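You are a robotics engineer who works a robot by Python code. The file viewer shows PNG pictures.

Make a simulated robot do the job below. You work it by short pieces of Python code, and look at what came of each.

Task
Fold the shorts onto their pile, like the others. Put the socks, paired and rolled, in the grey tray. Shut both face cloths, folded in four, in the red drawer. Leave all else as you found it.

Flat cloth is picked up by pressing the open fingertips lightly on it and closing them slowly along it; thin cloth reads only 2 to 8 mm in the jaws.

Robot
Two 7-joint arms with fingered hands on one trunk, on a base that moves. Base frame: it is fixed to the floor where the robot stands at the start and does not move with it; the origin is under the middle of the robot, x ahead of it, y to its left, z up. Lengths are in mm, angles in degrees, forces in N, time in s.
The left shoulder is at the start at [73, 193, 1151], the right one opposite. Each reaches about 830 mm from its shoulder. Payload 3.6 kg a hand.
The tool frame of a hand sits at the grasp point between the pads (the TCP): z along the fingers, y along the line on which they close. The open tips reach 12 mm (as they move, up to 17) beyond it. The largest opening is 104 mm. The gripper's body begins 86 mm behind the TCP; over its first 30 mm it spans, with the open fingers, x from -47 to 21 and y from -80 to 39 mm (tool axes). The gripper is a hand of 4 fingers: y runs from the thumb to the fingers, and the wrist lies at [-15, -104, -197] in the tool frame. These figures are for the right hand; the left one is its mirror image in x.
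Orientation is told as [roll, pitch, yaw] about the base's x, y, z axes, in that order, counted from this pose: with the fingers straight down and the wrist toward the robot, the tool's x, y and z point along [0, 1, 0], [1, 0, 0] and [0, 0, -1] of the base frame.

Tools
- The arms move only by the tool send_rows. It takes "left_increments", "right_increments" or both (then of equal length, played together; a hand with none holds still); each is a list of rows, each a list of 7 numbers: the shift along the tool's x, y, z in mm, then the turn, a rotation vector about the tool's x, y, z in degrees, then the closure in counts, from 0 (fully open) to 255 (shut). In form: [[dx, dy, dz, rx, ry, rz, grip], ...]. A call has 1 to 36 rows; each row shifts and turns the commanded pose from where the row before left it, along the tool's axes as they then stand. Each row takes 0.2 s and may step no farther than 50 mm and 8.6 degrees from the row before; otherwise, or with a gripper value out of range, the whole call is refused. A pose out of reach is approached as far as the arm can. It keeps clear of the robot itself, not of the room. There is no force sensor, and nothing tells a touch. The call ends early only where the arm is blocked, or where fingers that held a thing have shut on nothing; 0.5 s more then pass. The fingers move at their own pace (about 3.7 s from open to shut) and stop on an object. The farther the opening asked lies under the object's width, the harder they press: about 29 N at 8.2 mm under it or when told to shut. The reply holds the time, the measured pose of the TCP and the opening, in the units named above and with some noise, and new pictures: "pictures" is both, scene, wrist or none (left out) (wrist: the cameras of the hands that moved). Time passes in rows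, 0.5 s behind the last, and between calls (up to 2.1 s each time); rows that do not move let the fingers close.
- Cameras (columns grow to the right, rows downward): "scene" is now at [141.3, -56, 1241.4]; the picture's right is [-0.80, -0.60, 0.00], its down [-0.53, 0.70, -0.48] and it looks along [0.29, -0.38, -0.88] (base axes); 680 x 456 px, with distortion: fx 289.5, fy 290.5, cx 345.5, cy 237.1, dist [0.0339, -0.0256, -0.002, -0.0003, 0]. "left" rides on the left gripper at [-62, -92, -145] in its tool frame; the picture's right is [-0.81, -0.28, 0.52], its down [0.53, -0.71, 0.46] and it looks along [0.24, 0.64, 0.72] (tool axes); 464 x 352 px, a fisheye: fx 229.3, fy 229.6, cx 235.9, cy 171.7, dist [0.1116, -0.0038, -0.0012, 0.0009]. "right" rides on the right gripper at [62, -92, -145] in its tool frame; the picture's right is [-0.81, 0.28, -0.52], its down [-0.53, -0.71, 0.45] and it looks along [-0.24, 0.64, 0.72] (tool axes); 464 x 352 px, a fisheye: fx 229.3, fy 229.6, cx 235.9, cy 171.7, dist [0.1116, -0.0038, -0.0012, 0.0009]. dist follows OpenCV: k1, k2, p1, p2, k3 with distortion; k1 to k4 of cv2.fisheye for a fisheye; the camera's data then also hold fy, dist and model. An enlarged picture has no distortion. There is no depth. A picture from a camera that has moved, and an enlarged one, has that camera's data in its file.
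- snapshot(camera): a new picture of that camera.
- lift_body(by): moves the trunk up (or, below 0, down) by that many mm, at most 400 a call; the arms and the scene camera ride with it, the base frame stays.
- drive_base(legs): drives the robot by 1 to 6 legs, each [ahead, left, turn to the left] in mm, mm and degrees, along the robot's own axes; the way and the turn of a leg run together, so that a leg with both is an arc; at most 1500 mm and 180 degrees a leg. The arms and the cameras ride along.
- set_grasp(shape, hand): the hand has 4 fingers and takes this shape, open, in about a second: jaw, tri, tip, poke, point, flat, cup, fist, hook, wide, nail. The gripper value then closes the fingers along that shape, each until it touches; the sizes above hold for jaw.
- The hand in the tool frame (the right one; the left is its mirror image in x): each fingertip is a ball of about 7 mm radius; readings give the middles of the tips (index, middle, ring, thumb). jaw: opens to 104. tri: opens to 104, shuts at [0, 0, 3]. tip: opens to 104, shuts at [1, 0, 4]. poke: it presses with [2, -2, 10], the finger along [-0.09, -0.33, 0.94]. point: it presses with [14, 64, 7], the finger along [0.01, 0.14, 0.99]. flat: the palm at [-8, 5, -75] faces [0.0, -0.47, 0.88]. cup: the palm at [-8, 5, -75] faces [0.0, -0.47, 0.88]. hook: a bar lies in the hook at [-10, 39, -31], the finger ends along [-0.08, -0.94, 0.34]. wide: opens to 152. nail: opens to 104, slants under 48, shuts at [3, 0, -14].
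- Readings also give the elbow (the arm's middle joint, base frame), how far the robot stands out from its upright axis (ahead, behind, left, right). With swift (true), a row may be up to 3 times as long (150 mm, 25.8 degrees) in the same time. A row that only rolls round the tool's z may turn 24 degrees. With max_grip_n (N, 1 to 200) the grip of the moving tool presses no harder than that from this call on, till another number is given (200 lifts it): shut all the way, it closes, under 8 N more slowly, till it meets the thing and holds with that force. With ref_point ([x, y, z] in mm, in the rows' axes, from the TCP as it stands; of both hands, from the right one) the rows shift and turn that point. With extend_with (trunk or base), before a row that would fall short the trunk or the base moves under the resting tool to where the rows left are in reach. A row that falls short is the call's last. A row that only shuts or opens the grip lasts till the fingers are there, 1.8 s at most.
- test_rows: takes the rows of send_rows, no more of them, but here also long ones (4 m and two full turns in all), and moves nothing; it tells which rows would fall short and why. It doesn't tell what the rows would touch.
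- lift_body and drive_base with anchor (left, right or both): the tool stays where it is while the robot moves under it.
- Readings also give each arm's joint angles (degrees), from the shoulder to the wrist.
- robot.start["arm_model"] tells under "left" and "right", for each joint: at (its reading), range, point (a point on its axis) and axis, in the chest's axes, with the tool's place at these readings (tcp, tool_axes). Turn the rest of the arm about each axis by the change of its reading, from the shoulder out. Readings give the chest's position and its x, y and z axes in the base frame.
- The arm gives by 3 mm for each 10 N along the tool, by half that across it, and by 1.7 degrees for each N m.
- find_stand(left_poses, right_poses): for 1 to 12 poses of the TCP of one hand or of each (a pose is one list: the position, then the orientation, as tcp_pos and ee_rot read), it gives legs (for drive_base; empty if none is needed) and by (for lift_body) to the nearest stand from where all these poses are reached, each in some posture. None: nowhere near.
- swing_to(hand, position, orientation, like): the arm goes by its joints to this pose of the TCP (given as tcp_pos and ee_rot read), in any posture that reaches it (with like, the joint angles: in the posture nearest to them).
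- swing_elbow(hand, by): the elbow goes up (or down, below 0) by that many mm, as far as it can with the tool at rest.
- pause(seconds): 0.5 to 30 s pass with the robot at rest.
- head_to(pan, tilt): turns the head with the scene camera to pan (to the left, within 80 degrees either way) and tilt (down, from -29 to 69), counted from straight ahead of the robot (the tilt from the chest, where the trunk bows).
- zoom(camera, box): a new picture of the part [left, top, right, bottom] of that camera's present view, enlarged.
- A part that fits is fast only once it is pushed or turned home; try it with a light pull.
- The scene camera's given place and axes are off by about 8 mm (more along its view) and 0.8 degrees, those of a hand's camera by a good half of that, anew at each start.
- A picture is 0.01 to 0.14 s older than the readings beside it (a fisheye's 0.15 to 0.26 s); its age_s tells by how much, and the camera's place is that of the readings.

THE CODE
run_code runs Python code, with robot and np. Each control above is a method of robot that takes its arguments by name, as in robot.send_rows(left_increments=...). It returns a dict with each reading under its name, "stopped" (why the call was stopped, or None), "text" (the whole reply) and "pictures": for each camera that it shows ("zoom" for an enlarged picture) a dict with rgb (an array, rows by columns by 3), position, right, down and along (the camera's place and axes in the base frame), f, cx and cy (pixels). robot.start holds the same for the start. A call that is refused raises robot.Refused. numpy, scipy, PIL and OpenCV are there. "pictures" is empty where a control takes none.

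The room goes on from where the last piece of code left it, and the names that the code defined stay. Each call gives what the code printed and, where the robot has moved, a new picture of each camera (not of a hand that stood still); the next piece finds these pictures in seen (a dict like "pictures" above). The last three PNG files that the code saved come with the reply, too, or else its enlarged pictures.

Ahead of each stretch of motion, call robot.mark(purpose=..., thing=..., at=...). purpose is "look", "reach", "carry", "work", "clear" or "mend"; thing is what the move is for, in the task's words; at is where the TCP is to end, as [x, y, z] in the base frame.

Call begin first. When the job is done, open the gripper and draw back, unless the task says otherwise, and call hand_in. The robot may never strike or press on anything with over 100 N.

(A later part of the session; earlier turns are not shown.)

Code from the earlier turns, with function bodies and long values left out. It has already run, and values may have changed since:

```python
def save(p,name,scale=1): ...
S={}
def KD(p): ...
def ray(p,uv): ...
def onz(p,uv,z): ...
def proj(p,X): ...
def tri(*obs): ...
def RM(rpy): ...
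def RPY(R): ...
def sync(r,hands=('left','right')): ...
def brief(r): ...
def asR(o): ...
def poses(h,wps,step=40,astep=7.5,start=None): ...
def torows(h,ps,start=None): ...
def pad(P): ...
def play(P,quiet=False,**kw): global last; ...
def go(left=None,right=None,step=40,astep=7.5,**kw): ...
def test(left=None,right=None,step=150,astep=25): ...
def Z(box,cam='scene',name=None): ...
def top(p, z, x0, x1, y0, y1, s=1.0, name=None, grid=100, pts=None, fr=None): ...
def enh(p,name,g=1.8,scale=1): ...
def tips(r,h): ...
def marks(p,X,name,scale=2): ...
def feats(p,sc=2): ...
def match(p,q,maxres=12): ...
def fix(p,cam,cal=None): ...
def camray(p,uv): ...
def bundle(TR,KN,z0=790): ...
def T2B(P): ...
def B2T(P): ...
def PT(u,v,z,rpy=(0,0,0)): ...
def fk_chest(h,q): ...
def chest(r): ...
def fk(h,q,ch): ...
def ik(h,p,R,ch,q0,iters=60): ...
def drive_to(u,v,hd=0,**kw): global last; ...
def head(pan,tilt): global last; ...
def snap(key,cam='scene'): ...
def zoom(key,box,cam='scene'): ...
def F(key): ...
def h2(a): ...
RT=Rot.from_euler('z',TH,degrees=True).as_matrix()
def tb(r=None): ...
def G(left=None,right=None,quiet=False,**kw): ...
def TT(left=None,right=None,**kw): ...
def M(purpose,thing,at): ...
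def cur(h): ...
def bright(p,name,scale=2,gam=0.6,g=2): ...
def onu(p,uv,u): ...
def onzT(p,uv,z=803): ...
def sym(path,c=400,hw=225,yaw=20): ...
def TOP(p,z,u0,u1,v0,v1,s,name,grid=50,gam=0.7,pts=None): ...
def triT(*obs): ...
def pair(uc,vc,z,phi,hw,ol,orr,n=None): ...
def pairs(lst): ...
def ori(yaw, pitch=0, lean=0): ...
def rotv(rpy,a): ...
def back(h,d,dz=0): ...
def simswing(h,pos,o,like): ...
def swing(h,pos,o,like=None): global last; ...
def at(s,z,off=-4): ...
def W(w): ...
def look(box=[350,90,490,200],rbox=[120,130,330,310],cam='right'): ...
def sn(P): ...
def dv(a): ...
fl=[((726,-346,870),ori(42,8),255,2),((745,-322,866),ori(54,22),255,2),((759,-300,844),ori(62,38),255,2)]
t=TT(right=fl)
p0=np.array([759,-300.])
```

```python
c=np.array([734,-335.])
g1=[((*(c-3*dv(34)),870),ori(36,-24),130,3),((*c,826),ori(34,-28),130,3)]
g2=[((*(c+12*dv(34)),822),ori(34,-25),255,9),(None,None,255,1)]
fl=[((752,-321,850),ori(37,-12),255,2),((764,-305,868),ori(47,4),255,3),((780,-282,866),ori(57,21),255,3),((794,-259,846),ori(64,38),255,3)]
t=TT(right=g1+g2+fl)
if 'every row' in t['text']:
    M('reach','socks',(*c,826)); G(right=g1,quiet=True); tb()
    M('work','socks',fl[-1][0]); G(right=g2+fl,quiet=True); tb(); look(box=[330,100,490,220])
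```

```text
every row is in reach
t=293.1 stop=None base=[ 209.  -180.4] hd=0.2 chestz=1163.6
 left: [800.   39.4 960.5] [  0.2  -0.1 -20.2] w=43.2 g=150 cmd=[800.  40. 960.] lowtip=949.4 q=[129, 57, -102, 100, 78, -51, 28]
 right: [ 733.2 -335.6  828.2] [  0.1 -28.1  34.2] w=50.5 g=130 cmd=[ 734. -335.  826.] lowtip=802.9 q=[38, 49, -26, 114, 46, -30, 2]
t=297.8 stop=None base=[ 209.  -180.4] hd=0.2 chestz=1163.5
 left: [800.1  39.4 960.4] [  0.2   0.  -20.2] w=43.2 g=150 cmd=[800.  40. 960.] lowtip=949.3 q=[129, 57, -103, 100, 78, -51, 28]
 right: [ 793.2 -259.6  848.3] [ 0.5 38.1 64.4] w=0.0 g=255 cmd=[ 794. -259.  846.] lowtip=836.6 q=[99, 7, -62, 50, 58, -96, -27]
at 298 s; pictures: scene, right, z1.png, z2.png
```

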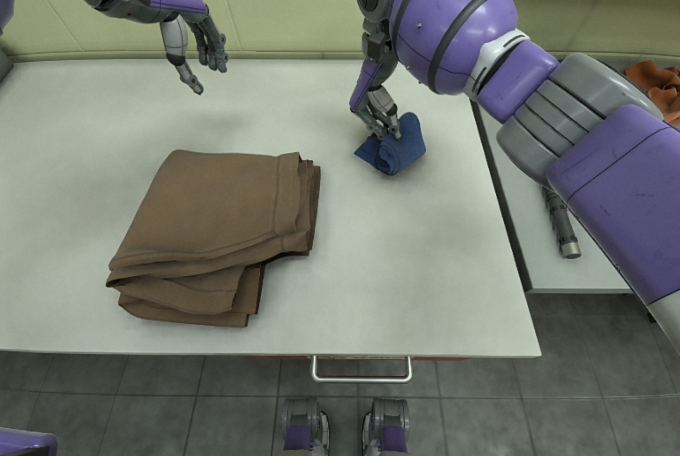

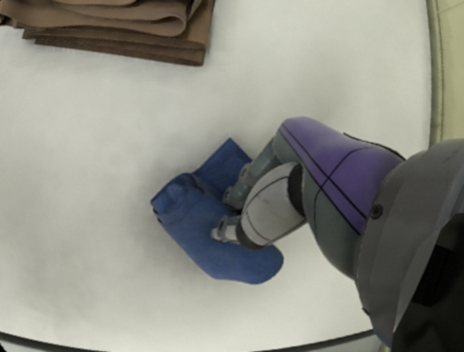

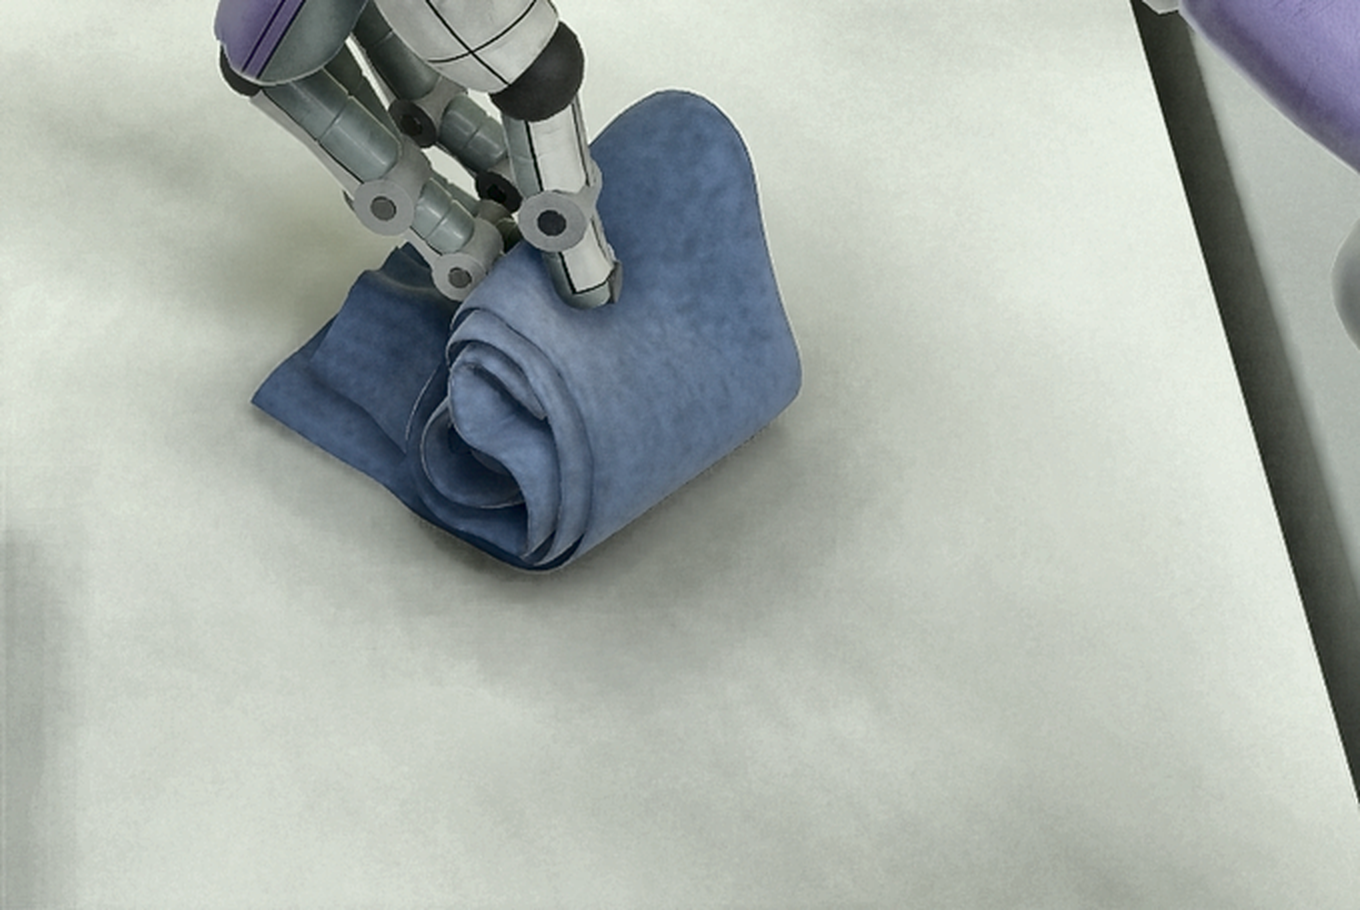

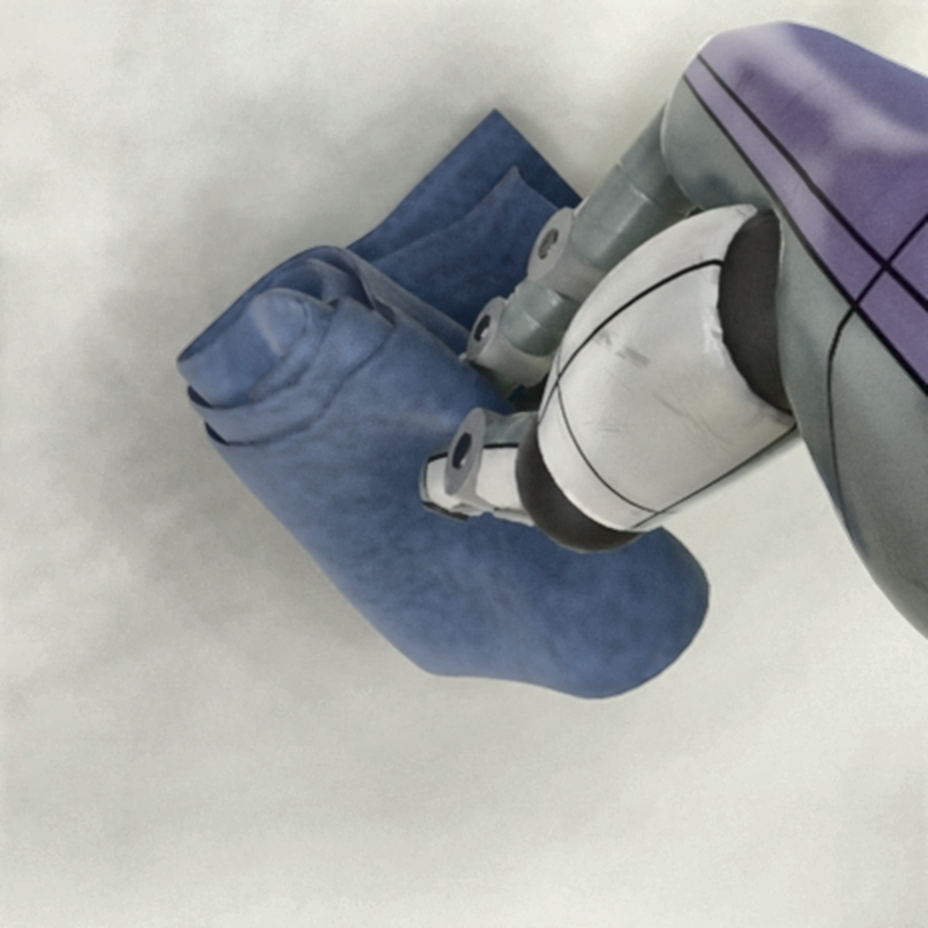

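```python
p0=np.array([794,-259.])
G(right=[((*(p0+38*dv(56)),844),ori(60,10),140,7)],quiet=True); tb()
M('reach','socks',(775,-290,825))
G(right=[((*(p0+40*dv(56)),890),ori(56,2),125,2),((770,-298,912),ori(50,-10),110,3)],quiet=True); tb(); look(box=[330,100,490,220],rbox=[120,130,330,330])
```

```text
t=299.7 stop=None base=[ 209.  -180.4] hd=0.2 chestz=1163.5
 left: [800.1  39.5 960.4] [  0.2   0.  -20.1] w=43.2 g=150 cmd=[800.  40. 960.] lowtip=949.3 q=[129, 57, -102, 100, 78, -51, 28]
 right: [ 814.1 -227.7  846.2] [ 0.1 10.1 60.1] w=47.6 g=140 cmd=[ 815.2 -227.5  844. ] lowtip=829.2 q=[88, 18, -50, 70, 61, -79, -23]
t=301.2 stop=None base=[ 209.  -180.5] hd=0.2 chestz=1162.8
 left: [800.   39.4 960.4] [  0.2   0.  -20.1] w=43.2 g=150 cmd=[800.  40. 960.] lowtip=949.3 q=[129, 57, -102, 100, 78, -51, 28]
 right: [ 768.7 -298.7  914. ] [ -0.1 -10.5  50.3] w=58.3 g=110 cmd=[ 770. -298.  912.] lowtip=896.6 q=[71, 41, -34, 104, 68, -67, -11]
at 302 s; pictures: scene, right, z1.png, z2.png
```

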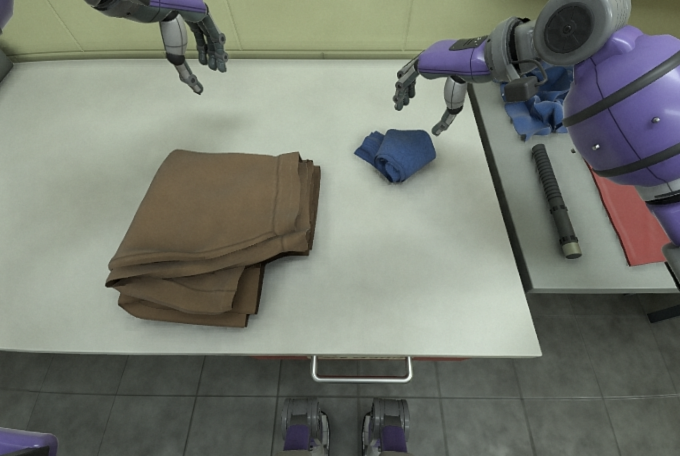

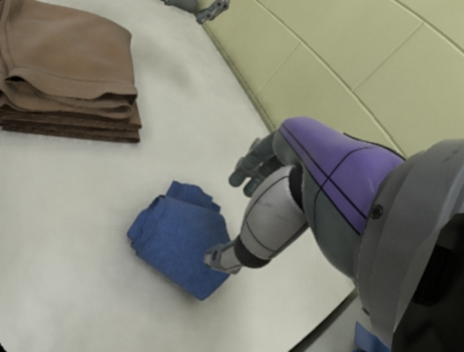

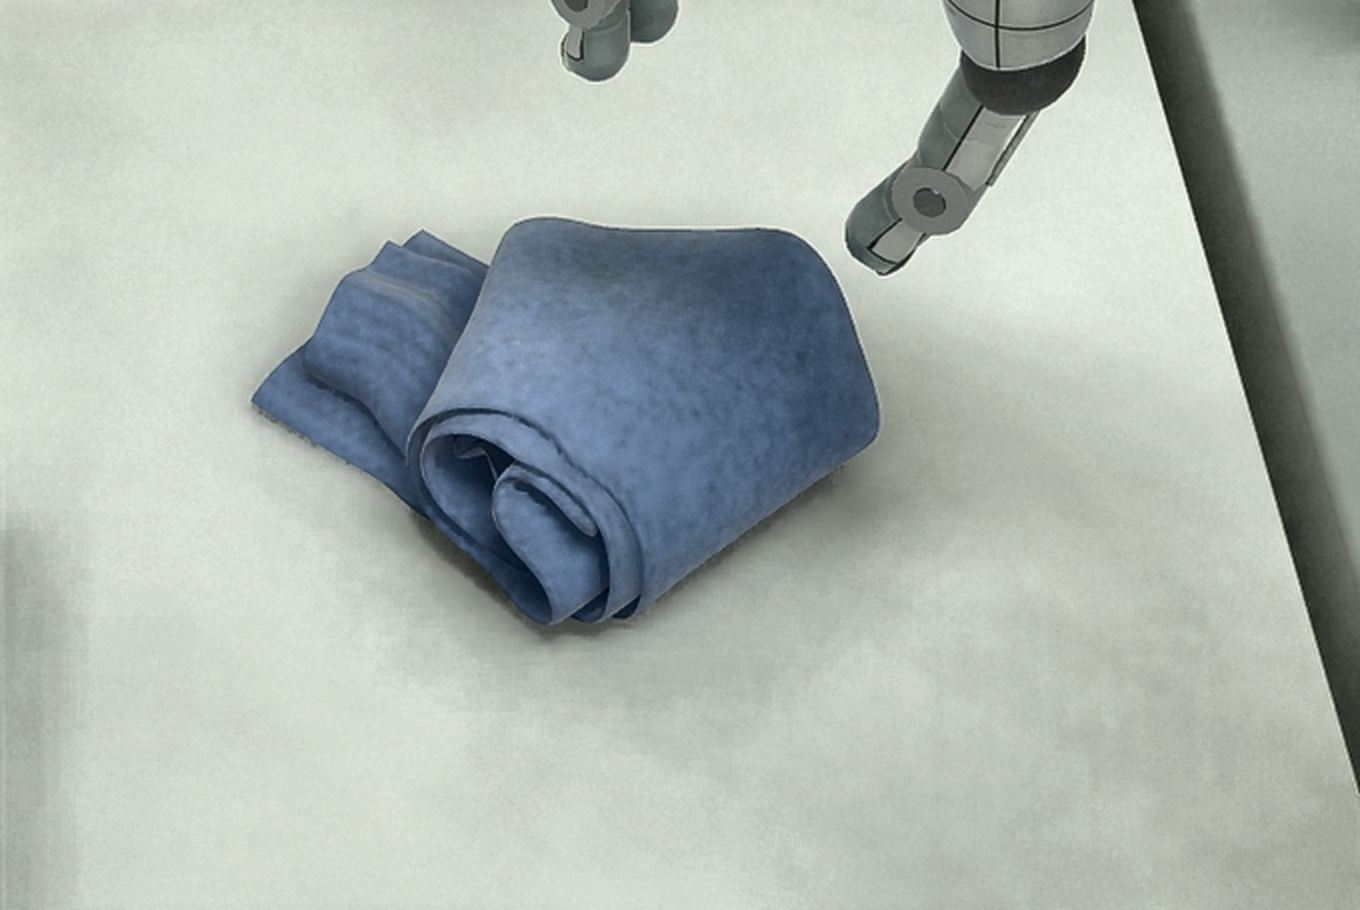

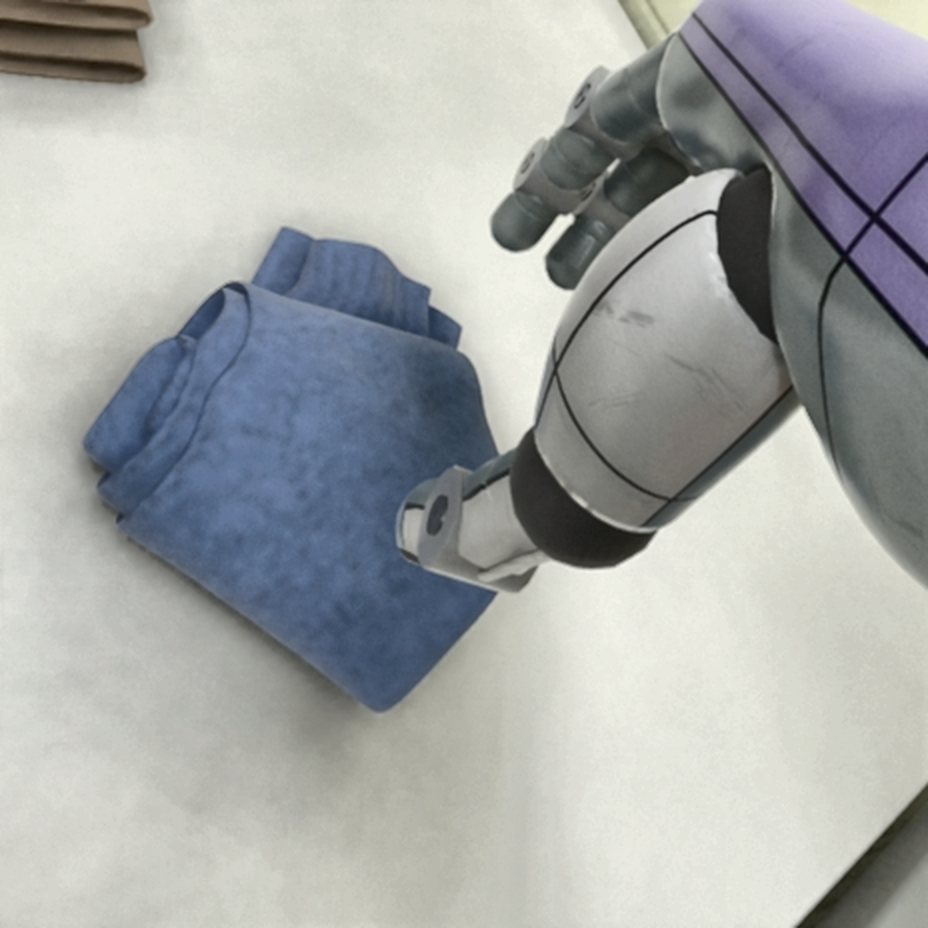

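```python
for n,a,b in [('noseL',(640,612),(120,518)),('noseR',(878,435),(380,710)),('topL',(470,408),(243,285)),('inner',(550,622),(85,440)),('cuffL',(252,402),(285,228)),('cuffR',(423,231),(461,327)),('frontR',(535,218),(468,360))]:
    print(n,end=' ');P=triT(('z',h2(a)),('zr',h2(b)))
TOP(F('a'),825,600,900,-460,-150,3,'z1.png',grid=50)
```

```text
noseL [ 714.8 -286.6  815.9] [2.5, 2.5]
noseR [ 763.9 -349.5  824.3] [1.8, 1.8]
topL [ 743.5 -243.1  854.3] [1.3, 1.3]
inner [ 710.3 -264.7  816.6] [1.7, 1.7]
cuffL [ 790.6 -193.1  806. ] [0.9, 0.9]
cuffR [ 849.1 -240.7  809.6] [0.1, 0.1]
frontR [ 821.6 -266.   838.8] [0.3, 0.3]
at 302 s; pictures: z1.png
```

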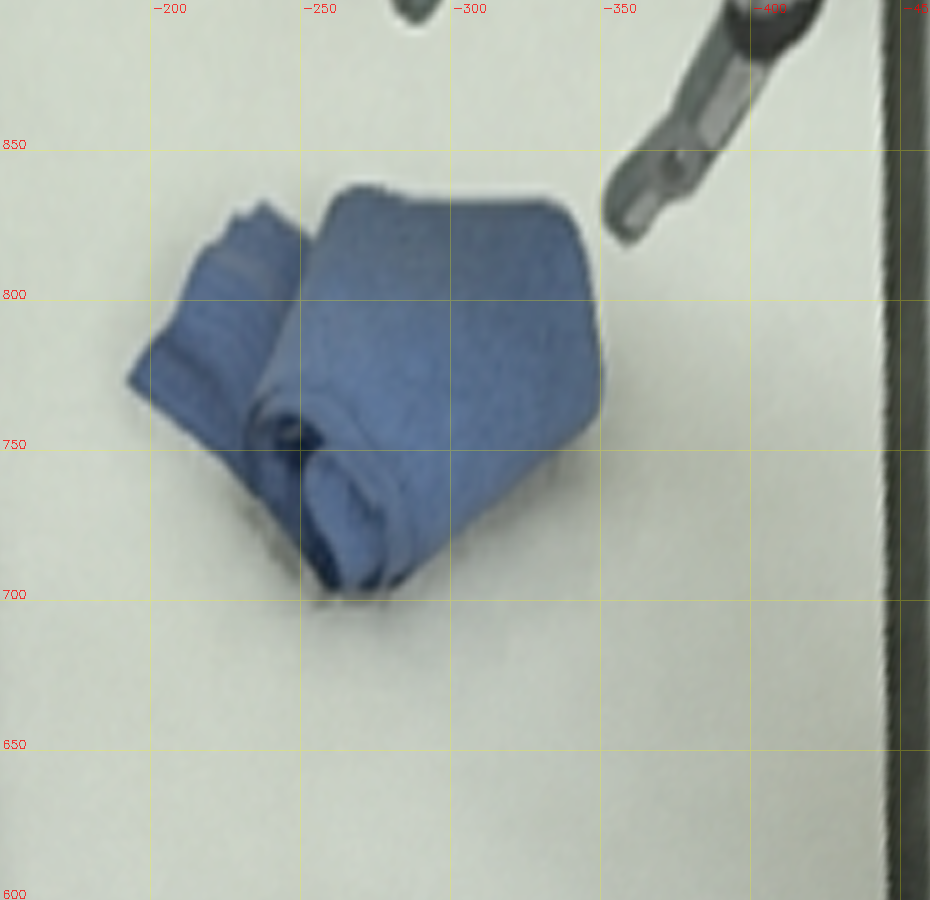

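```python
c=np.array([739,-318.])+15*dv(42)+7*dv(132)
print(c)
g1=[((*(c-3*dv(42)),875),ori(43,-24),130,3),((*c,826),ori(42,-28),130,3)]
g2=[((*(c+12*dv(42)),822),ori(42,-25),255,9),(None,None,255,1)]
q=lambda s,z,l=0:(*(c+s*dv(47)+l*dv(137)),z)
fl=[(q(12,852),ori(43,-14),255,2),(q(28,880),ori(46,3),255,3),(q(62,878),ori(50,20),255,3),(q(92,846),ori(53,38),255,3)]
t=TT(right=g1+g2+fl)
if 'every row' in t['text']:
    M('reach','socks',(*c,826)); G(right=g1,quiet=True); tb()
    M('work','socks',fl[-1][0]); G(right=g2+fl,quiet=True); tb(); look(box=[320,90,480,210])
```

```text
[ 745.5 -302.8]
every row is in reach
t=303.4 stop=None base=[ 209.  -180.4] hd=0.2 chestz=1162.8
 left: [800.   39.4 960.6] [  0.2  -0.1 -20.2] w=43.2 g=150 cmd=[800.  40. 960.] lowtip=949.5 q=[129, 57, -102, 100, 78, -51, 28]
 right: [ 744.7 -302.7  828.5] [  0.2 -27.9  42.2] w=49.6 g=130 cmd=[ 745.5 -302.8  826. ] lowtip=803.3 q=[44, 44, -28, 109, 60, -34, -15]
t=308.1 stop=None base=[ 209.  -180.4] hd=0.2 chestz=1162.8
 left: [800.   39.5 960.5] [  0.2   0.  -20.2] w=43.2 g=150 cmd=[800.  40. 960.] lowtip=949.4 q=[129, 57, -102, 100, 78, -51, 28]
 right: [ 807.4 -235.3  848.7] [-0.  37.8 53.2] w=0.0 g=255 cmd=[ 808.2 -235.5  846. ] lowtip=837.4 q=[101, -1, -58, 36, 54, -94, -22]
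at 309 s; pictures: scene, right, z1.png, z2.png
```

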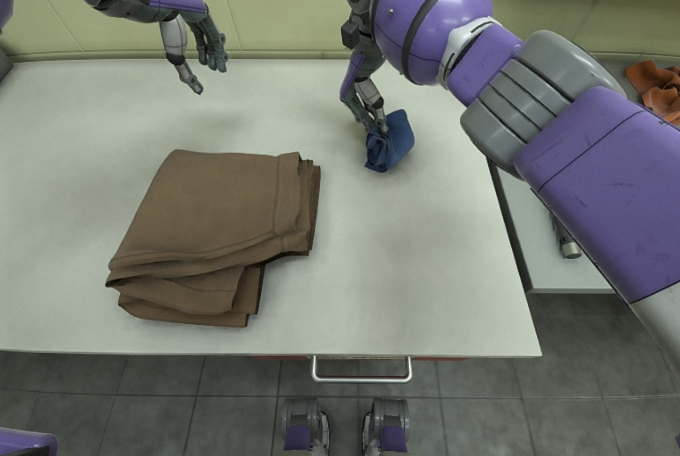

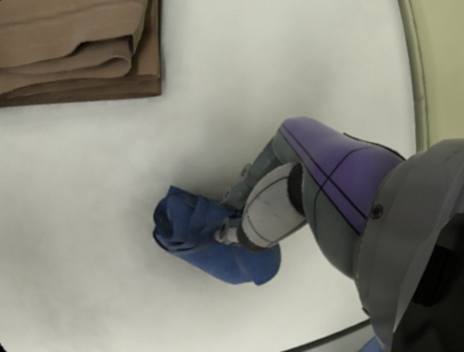

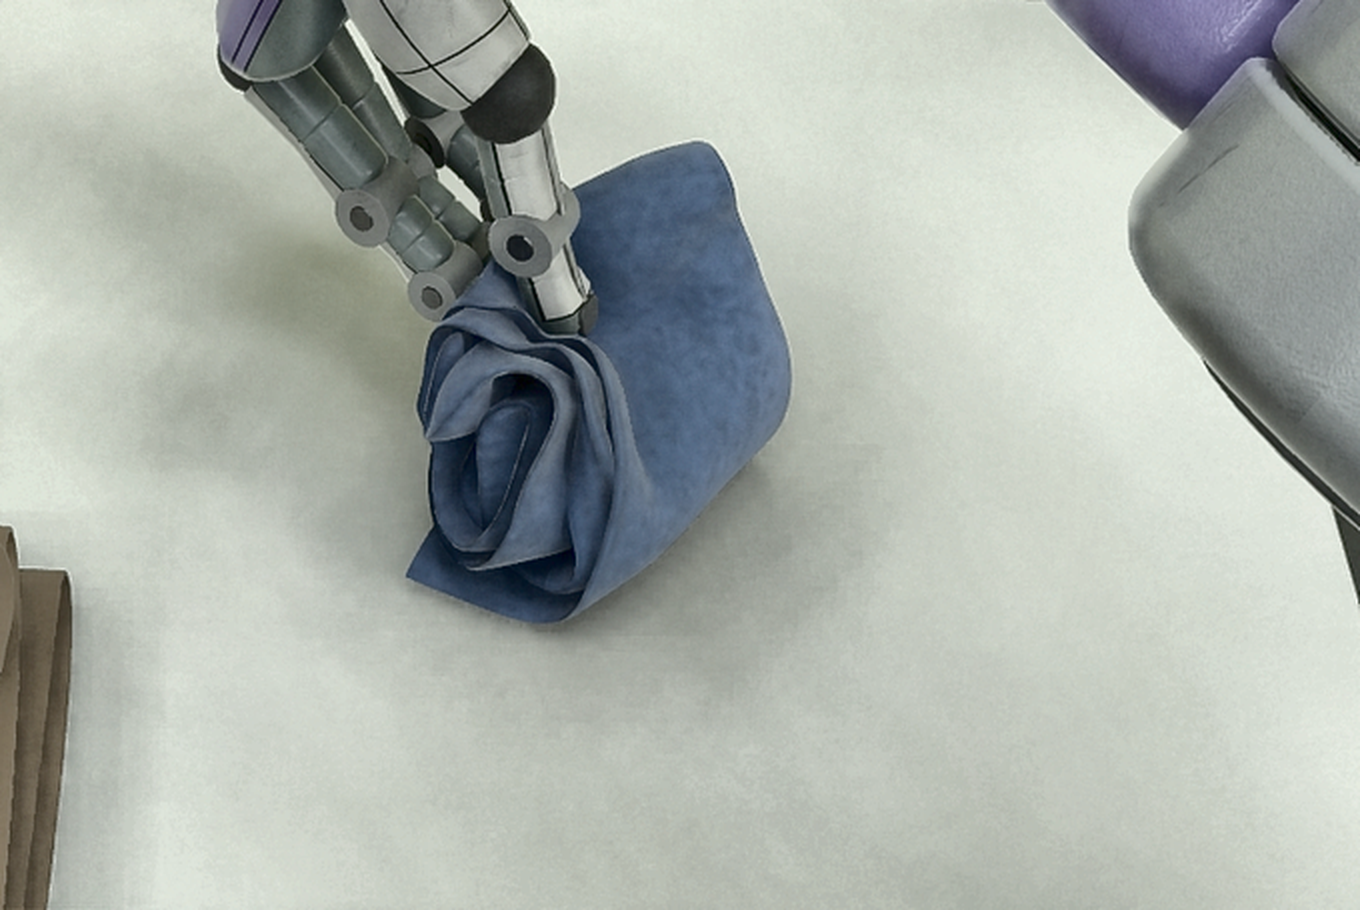

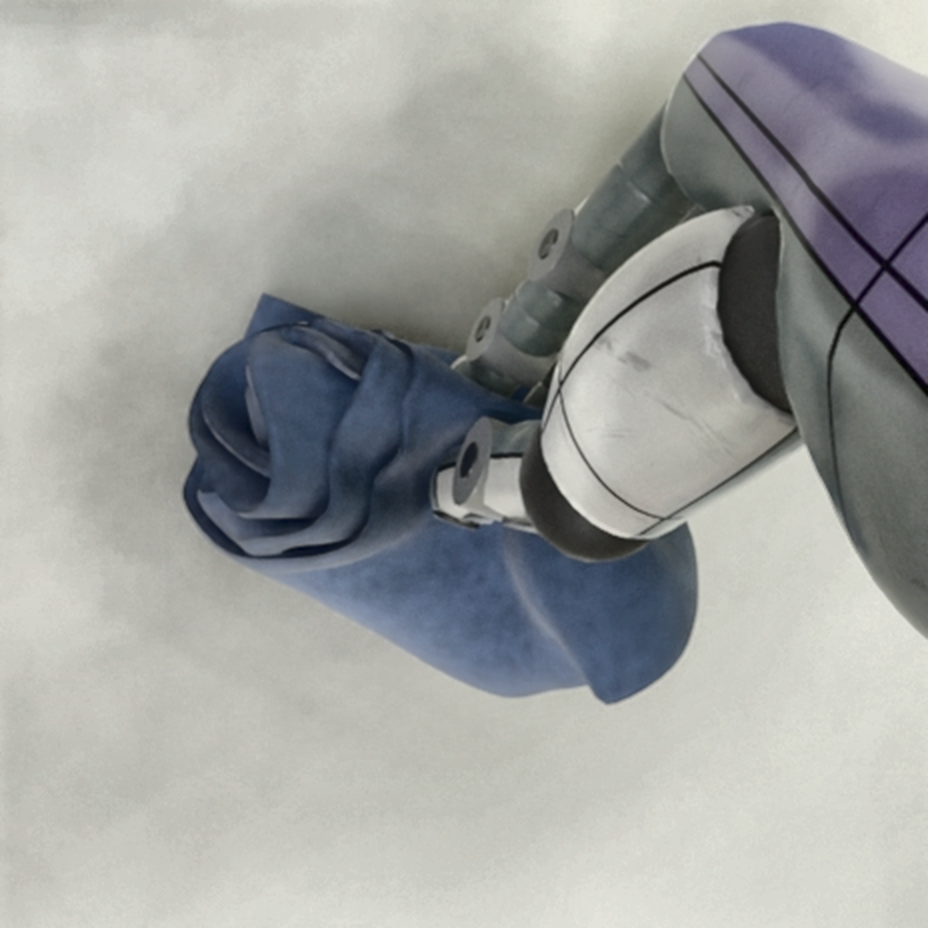

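```python
p0=cur('right')[:2]
wp=[((*(p0+40*dv(52)),838),ori(54,10),140,7)]
wp2=[((*(p0+44*dv(52)),885),ori(53,2),100,2),((*(p0-10*dv(52)+10*dv(-38)),915),ori(52,-4),50,4)]
t=TT(right=wp+wp2)
if 'every row' in t['text']:
    G(right=wp,quiet=True); tb()
    M('reach','socks',(800,-250,820))
    G(right=wp2,quiet=True); tb(); look(box=[320,90,480,210],rbox=[100,130,330,340])
```

```text
every row is in reach
t=312.7 stop=None base=[ 209.  -180.4] hd=0.2 chestz=1162.8
 left: [800.   39.3 960.5] [  0.2   0.  -20.2] w=43.2 g=150 cmd=[800.  40. 960.] lowtip=949.4 q=[129, 57, -102, 100, 78, -51, 28]
 right: [ 832.4 -204.4  840.3] [ 0.2 10.1 54. ] w=47.6 g=140 cmd=[ 832.8 -204.   838. ] lowtip=824.4 q=[89, 12, -49, 63, 56, -77, -19]
t=314.3 stop=None base=[ 209.  -180.4] hd=0.2 chestz=1162.6
 left: [799.9  39.3 960.5] [  0.2  -0.1 -20.1] w=43.2 g=150 cmd=[800.  40. 960.] lowtip=949.4 q=[129, 57, -102, 100, 78, -51, 28]
 right: [ 808.7 -250.8  917.8] [ 0.  -4.2 52.1] w=83.5 g=50 cmd=[ 809.9 -249.5  915. ] lowtip=903.7 q=[82, 28, -40, 89, 63, -75, -13]
at 314 s; pictures: scene, right, z1.png, z2.png
```

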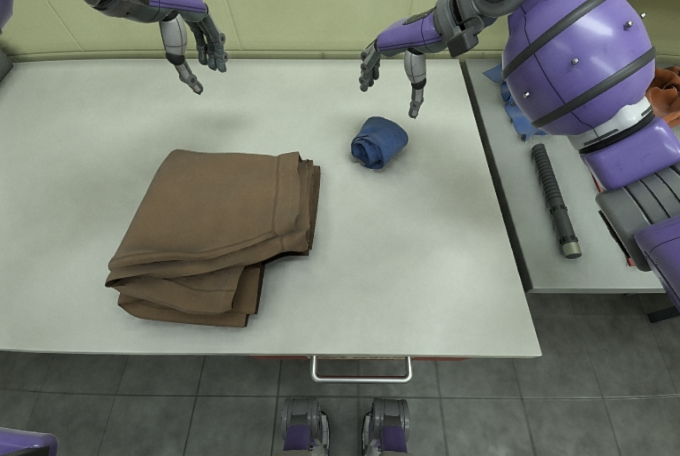

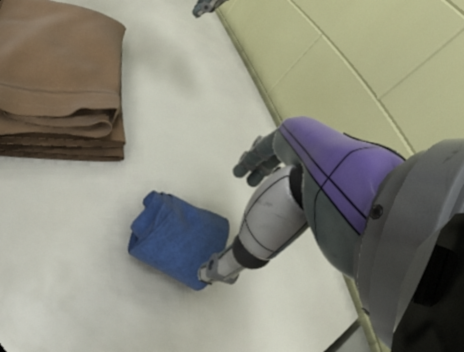

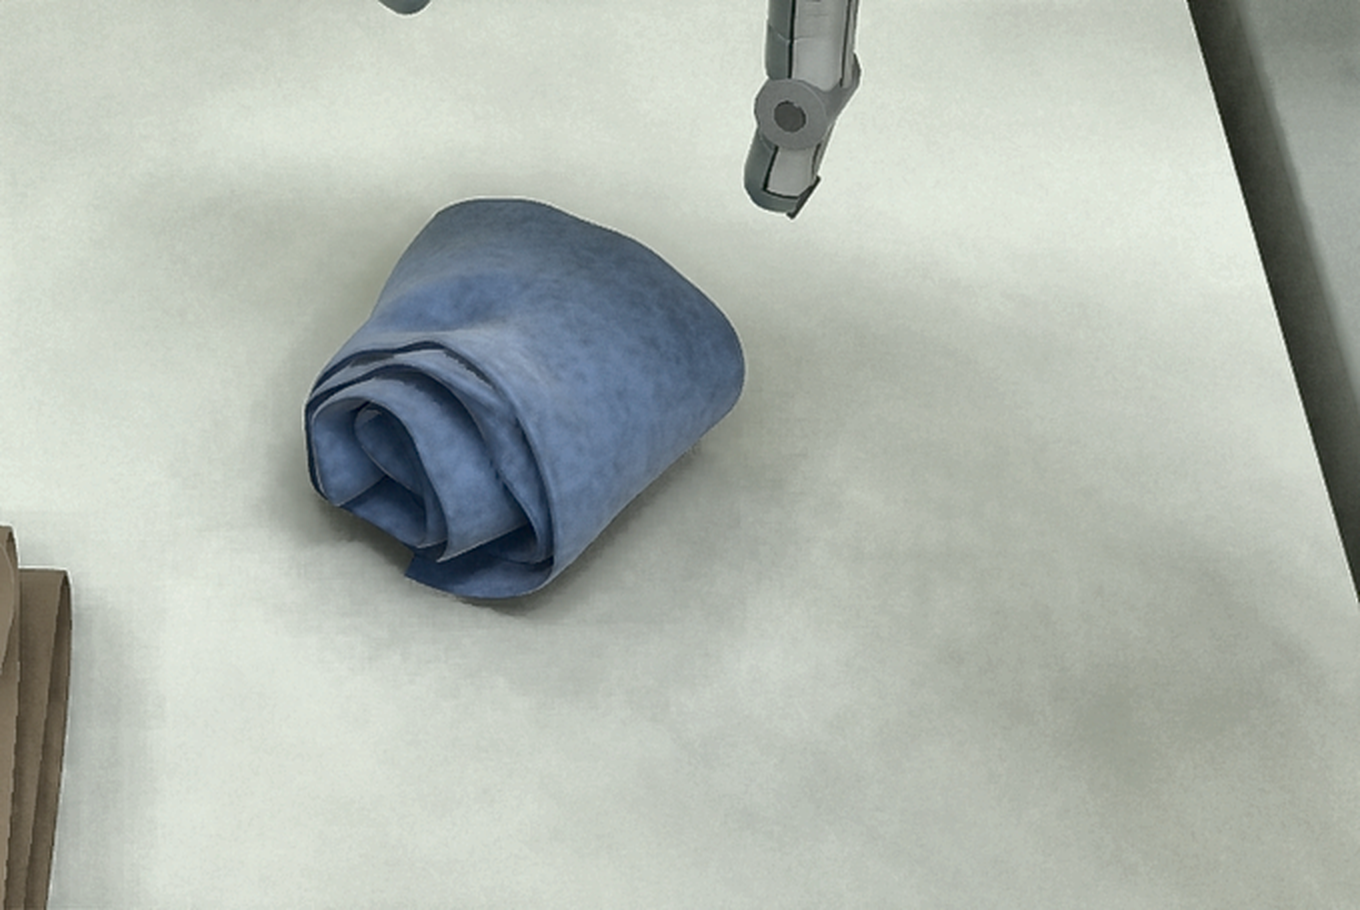

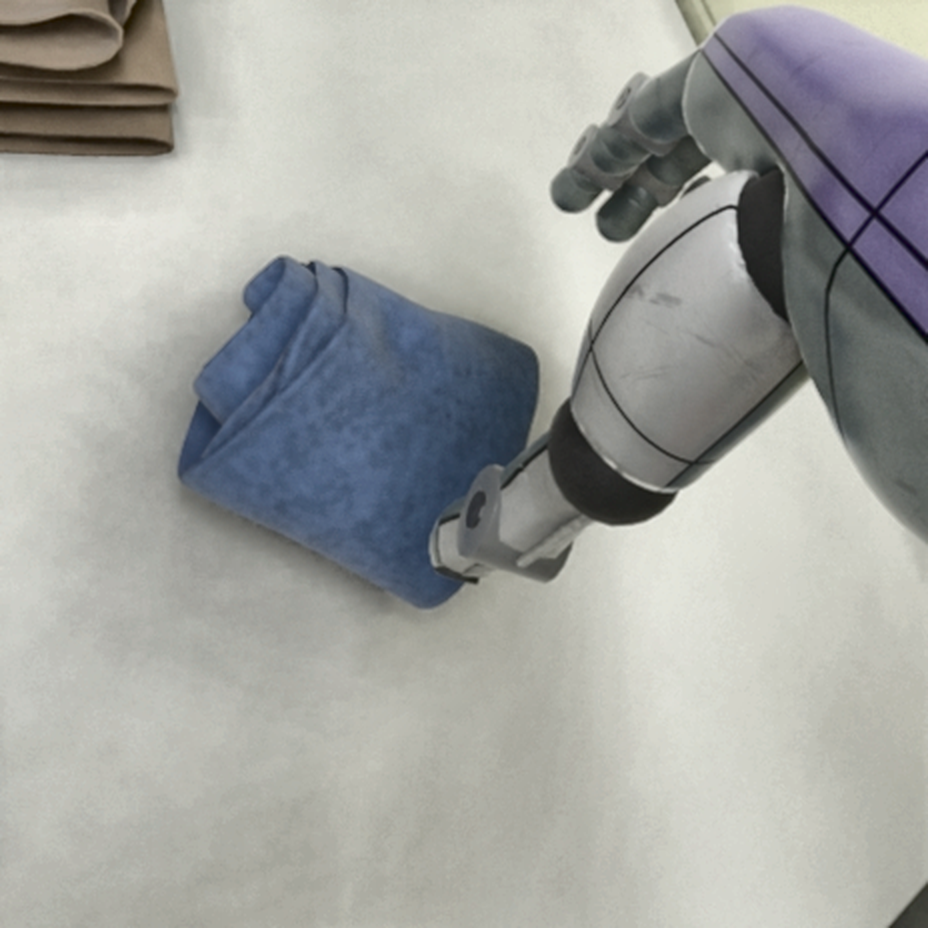

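```python
for n,a,b in [('rearL',(552,575),(182,475)),('rearR',(742,395),(428,607)),('topL',(385,343),(338,268)),('inner',(445,560),(195,385)),('frontR',(450,205),(535,350))]:
    print(n,end=' ');P=triT(('z',h2(a)),('zr',h2(b)))
TOP(F('a'),828,680,900,-380,-130,4,'z1.png',grid=20)
print(list(S.keys()))
```

```text
rearL [ 740.9 -246.7  825.1] [2.1, 2.1]
rearR [ 803.7 -299.5  823. ] [2.2, 2.2]
topL [ 779.6 -204.7  863.6] [2.3, 2.3]
inner [ 747.3 -221.   823.2] [1.8, 1.8]
frontR [ 866.7 -226.5  828.9] [0.5, 0.5]
['start', 'a', 'b', 'c', 'd', 'dl', 'zs', 'zp', 'zc', 'zp2', 'zp3', 'zk', 'zl', 'zs2', 'zf', 'zfl', 's0', 'l0', 'r0', 'e', 'el', 'er', 'es', 'ers', 'ep', 'ek', 'ec', 't', 't2', 'h1', 'h2', 'hl', 'i1', 'i2', 'j1', 'j2', 'j3', 'k1', 'k2', 'k3', 'l1', 'r1', 'm1', 'm2', 'cl_l', 'n1', 'n2', 'o1', 'o2', 'o3', 'p1', 'q1', 'q2', 's1', 's2', 's3', 'z', 'zr']
at 314 s; pictures: z1.png
```

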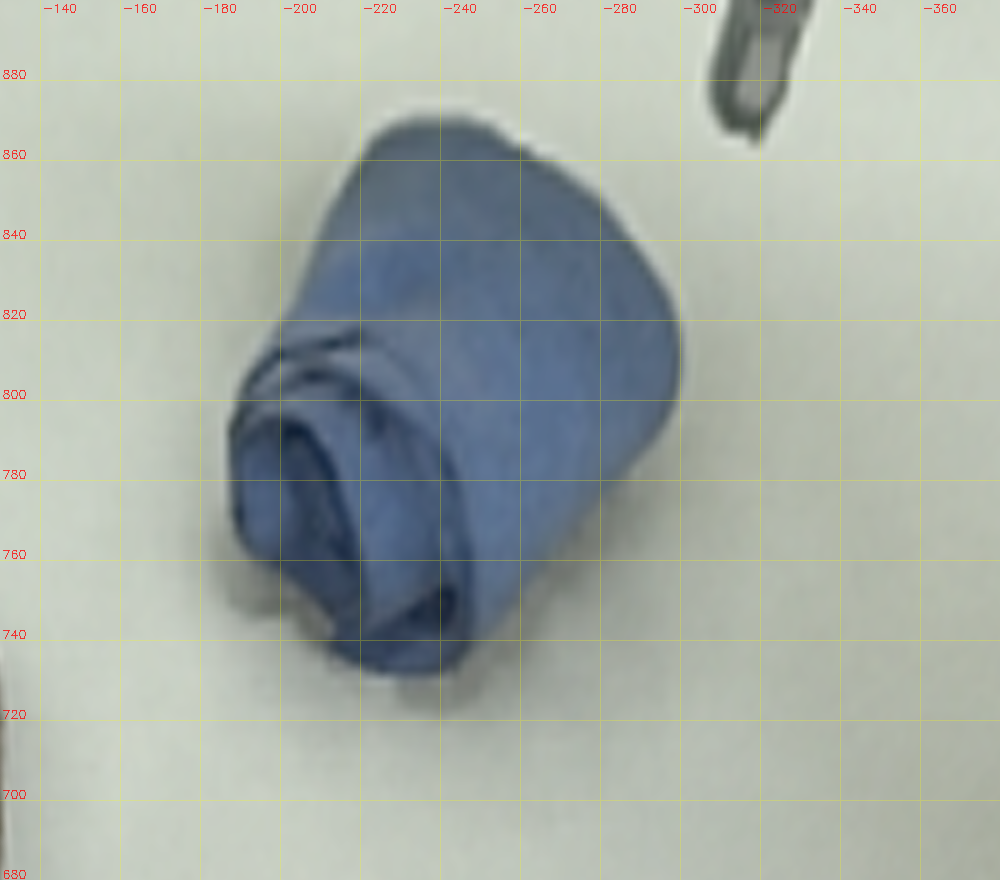

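```python
from PIL import Image
ks=[k for k in S if 'rgb' in S[k] and S[k]['rgb'].shape[1]==680 and abs(S[k]['f']-289.5)<1]
for k in ks:
    p=S[k]; print(k,B2T(p['position']),(RT.T@np.array(p['along'])).round(2))
```

```text
a [ 376.9 -180.  1242. ] [ 0.5  0.  -0.9]
b [ 179.4  -39.4 1288.9] [ 0.7 -0.5 -0.5]
c [ 152.9   96.7 1280.6] [ 0.5  0.7 -0.6]
d [ 180.7   56.4 1268.2] [ 0.7  0.3 -0.7]
s0 [ 148.9  -30.4 1241.4] [ 0.3 -0.3 -0.9]
e [ 287.5  395.1 1250.2] [ 0.6  0.  -0.8]
at 314 s; pictures: none, as the robot has not moved
```

```python
bright(F('c'),'z1.png',scale=2); bright(F('e'),'z2.png',scale=2)
```

```text
at 314 s; pictures: z1.png, z2.png
```

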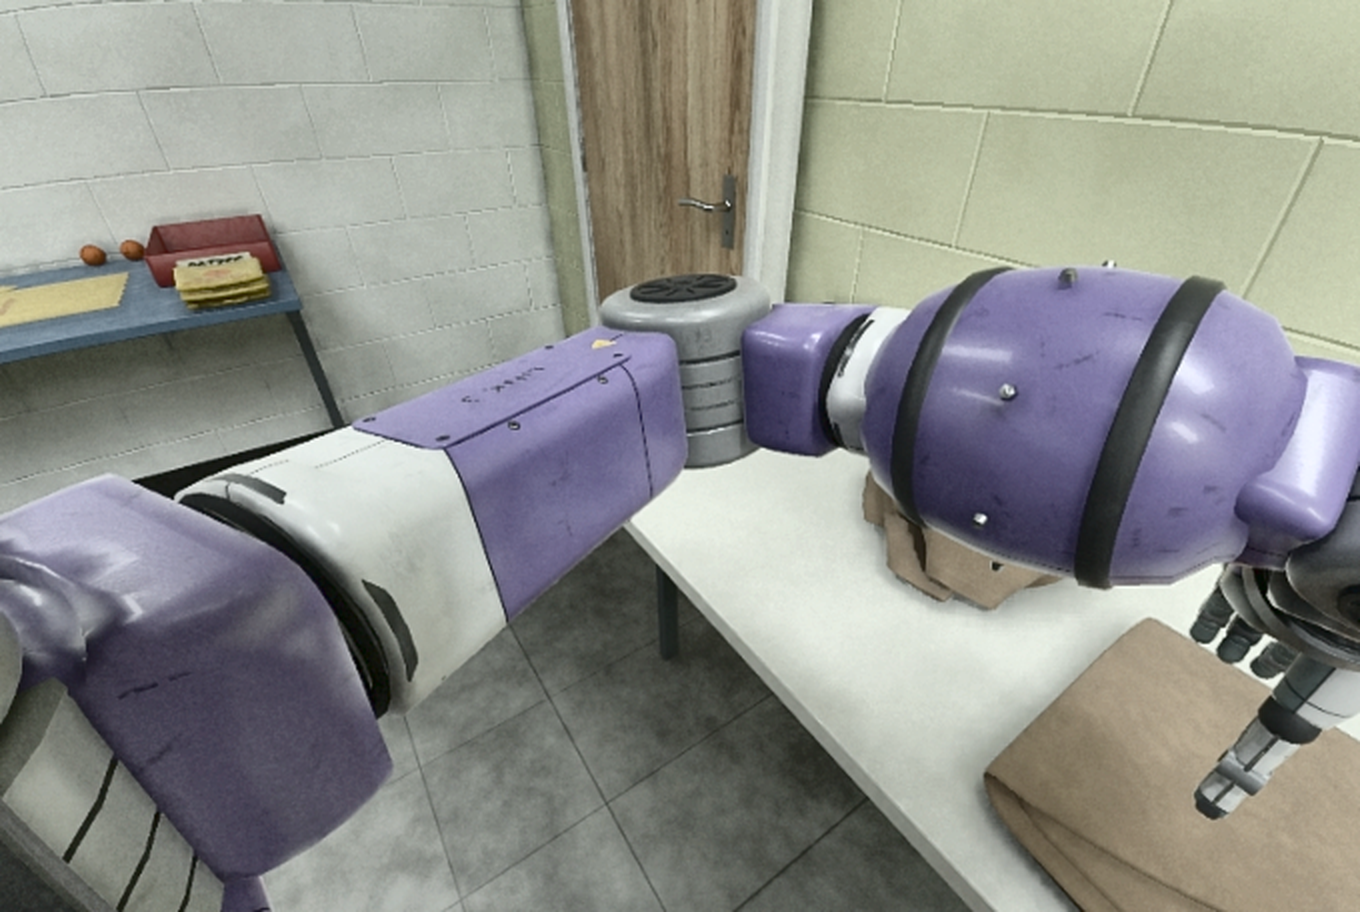

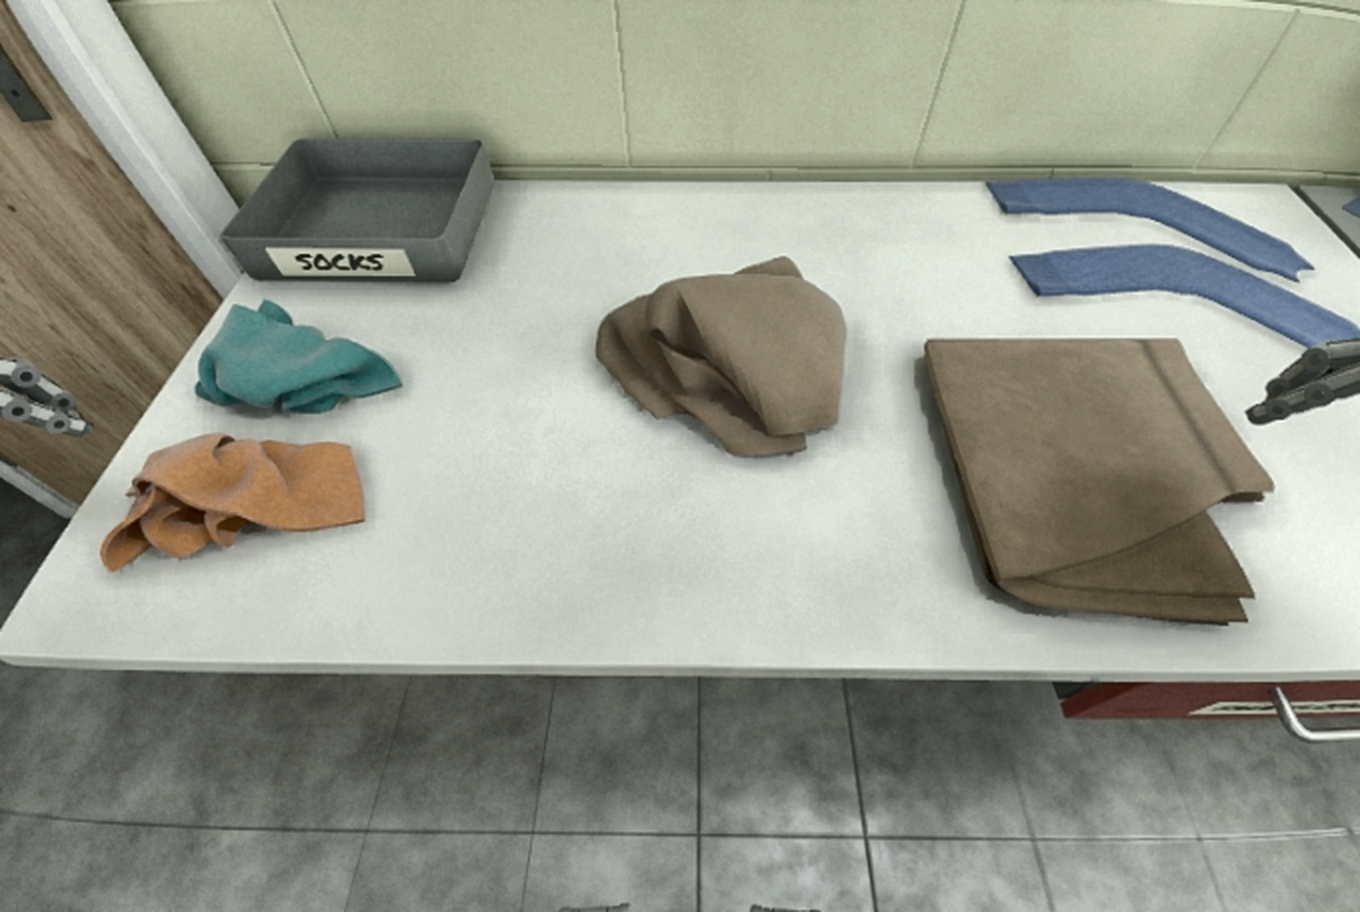

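```python
for du,dvv,yaw,pit in [(753,30,35,-15),(753,-20,35,-15),(765,-50,30,-15),(745,30,50,-15)]:
    print(du,dvv,yaw,pit,end=' '); t=TT(right=[((209+du,-180+dvv,920),ori(yaw,pit),175),((209+du,-180+dvv,828),ori(yaw,pit),175)])
```

```text
753 30 35 -15 every row is in reach
753 -20 35 -15 every row is in reach
765 -50 30 -15 every row is in reach
745 30 50 -15 right hand would fall short: row 3 (row 3: the arm is stretched; short by 44.0 mm and 0.0 degrees; the last pose is in reach with the trunk moved by -50.0 mm; with extend_with the robot looks for a place from which the rows are in reach)
at 314 s; pictures: scene
```

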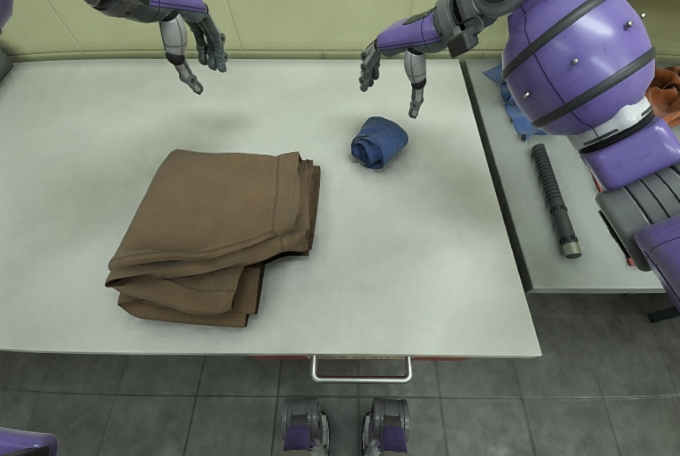

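```python
c=np.array([795,-235.])
M('reach','socks',(*c,826))
G(right=[((*(c-4*dv(55)),890),ori(55,-12),0,3),((*(c-3*dv(55)),830),ori(55,-14),0,4)],quiet=True); tb()
G(right=[((*(c-2*dv(55)),822.5),ori(55,-14),170,13)],quiet=True); tb()
M('carry','socks',(965,810,830))
G(right=[((*(c-2*dv(55)),860),ori(55,-14),170,2),((785,-225,945),ori(42,-14),170,3)],quiet=True); tb()
look(box=[300,30,500,190],rbox=[100,100,340,340])
```

```text
t=316.1 stop=None base=[ 209.  -180.4] hd=0.2 chestz=1162.6
 left: [800.1  39.3 960.5] [  0.2   0.  -20.1] w=43.2 g=150 cmd=[800.  40. 960.] lowtip=949.4 q=[129, 57, -102, 100, 78, -51, 28]
 right: [ 793.1 -237.7  832.2] [  0.1 -14.1  55. ] w=94.2 g=0 cmd=[ 793.3 -237.5  830. ] lowtip=809.7 q=[67, 29, -38, 90, 64, -57, -24]
t=320.1 stop=None base=[ 209.  -180.4] hd=0.2 chestz=1162.6
 left: [799.9  39.4 960.5] [  0.2  -0.1 -20.2] w=43.2 g=150 cmd=[800.  40. 960.] lowtip=949.4 q=[129, 57, -102, 100, 78, -51, 28]
 right: [ 792.6 -238.2  825.8] [ -0.  -14.1  55. ] w=24.1 g=170 cmd=[ 793.9 -236.6  822.5] lowtip=810.7 q=[67, 29, -38, 90, 64, -56, -25]
t=321.5 stop=None base=[ 209.  -180.4] hd=0.2 chestz=1162.6
 left: [800.   39.5 960.4] [  0.2   0.  -20.2] w=43.2 g=150 cmd=[800.  40. 960.] lowtip=949.3 q=[129, 57, -102, 100, 78, -51, 28]
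 right: [ 784.5 -226.5  947.4] [ -0.  -14.1  41.9] w=23.8 g=170 cmd=[ 785. -225.  945.] lowtip=932.3 q=[75, 29, -36, 107, 50, -72, 6]
at 322 s; pictures: scene, right, z1.png, z2.png
```

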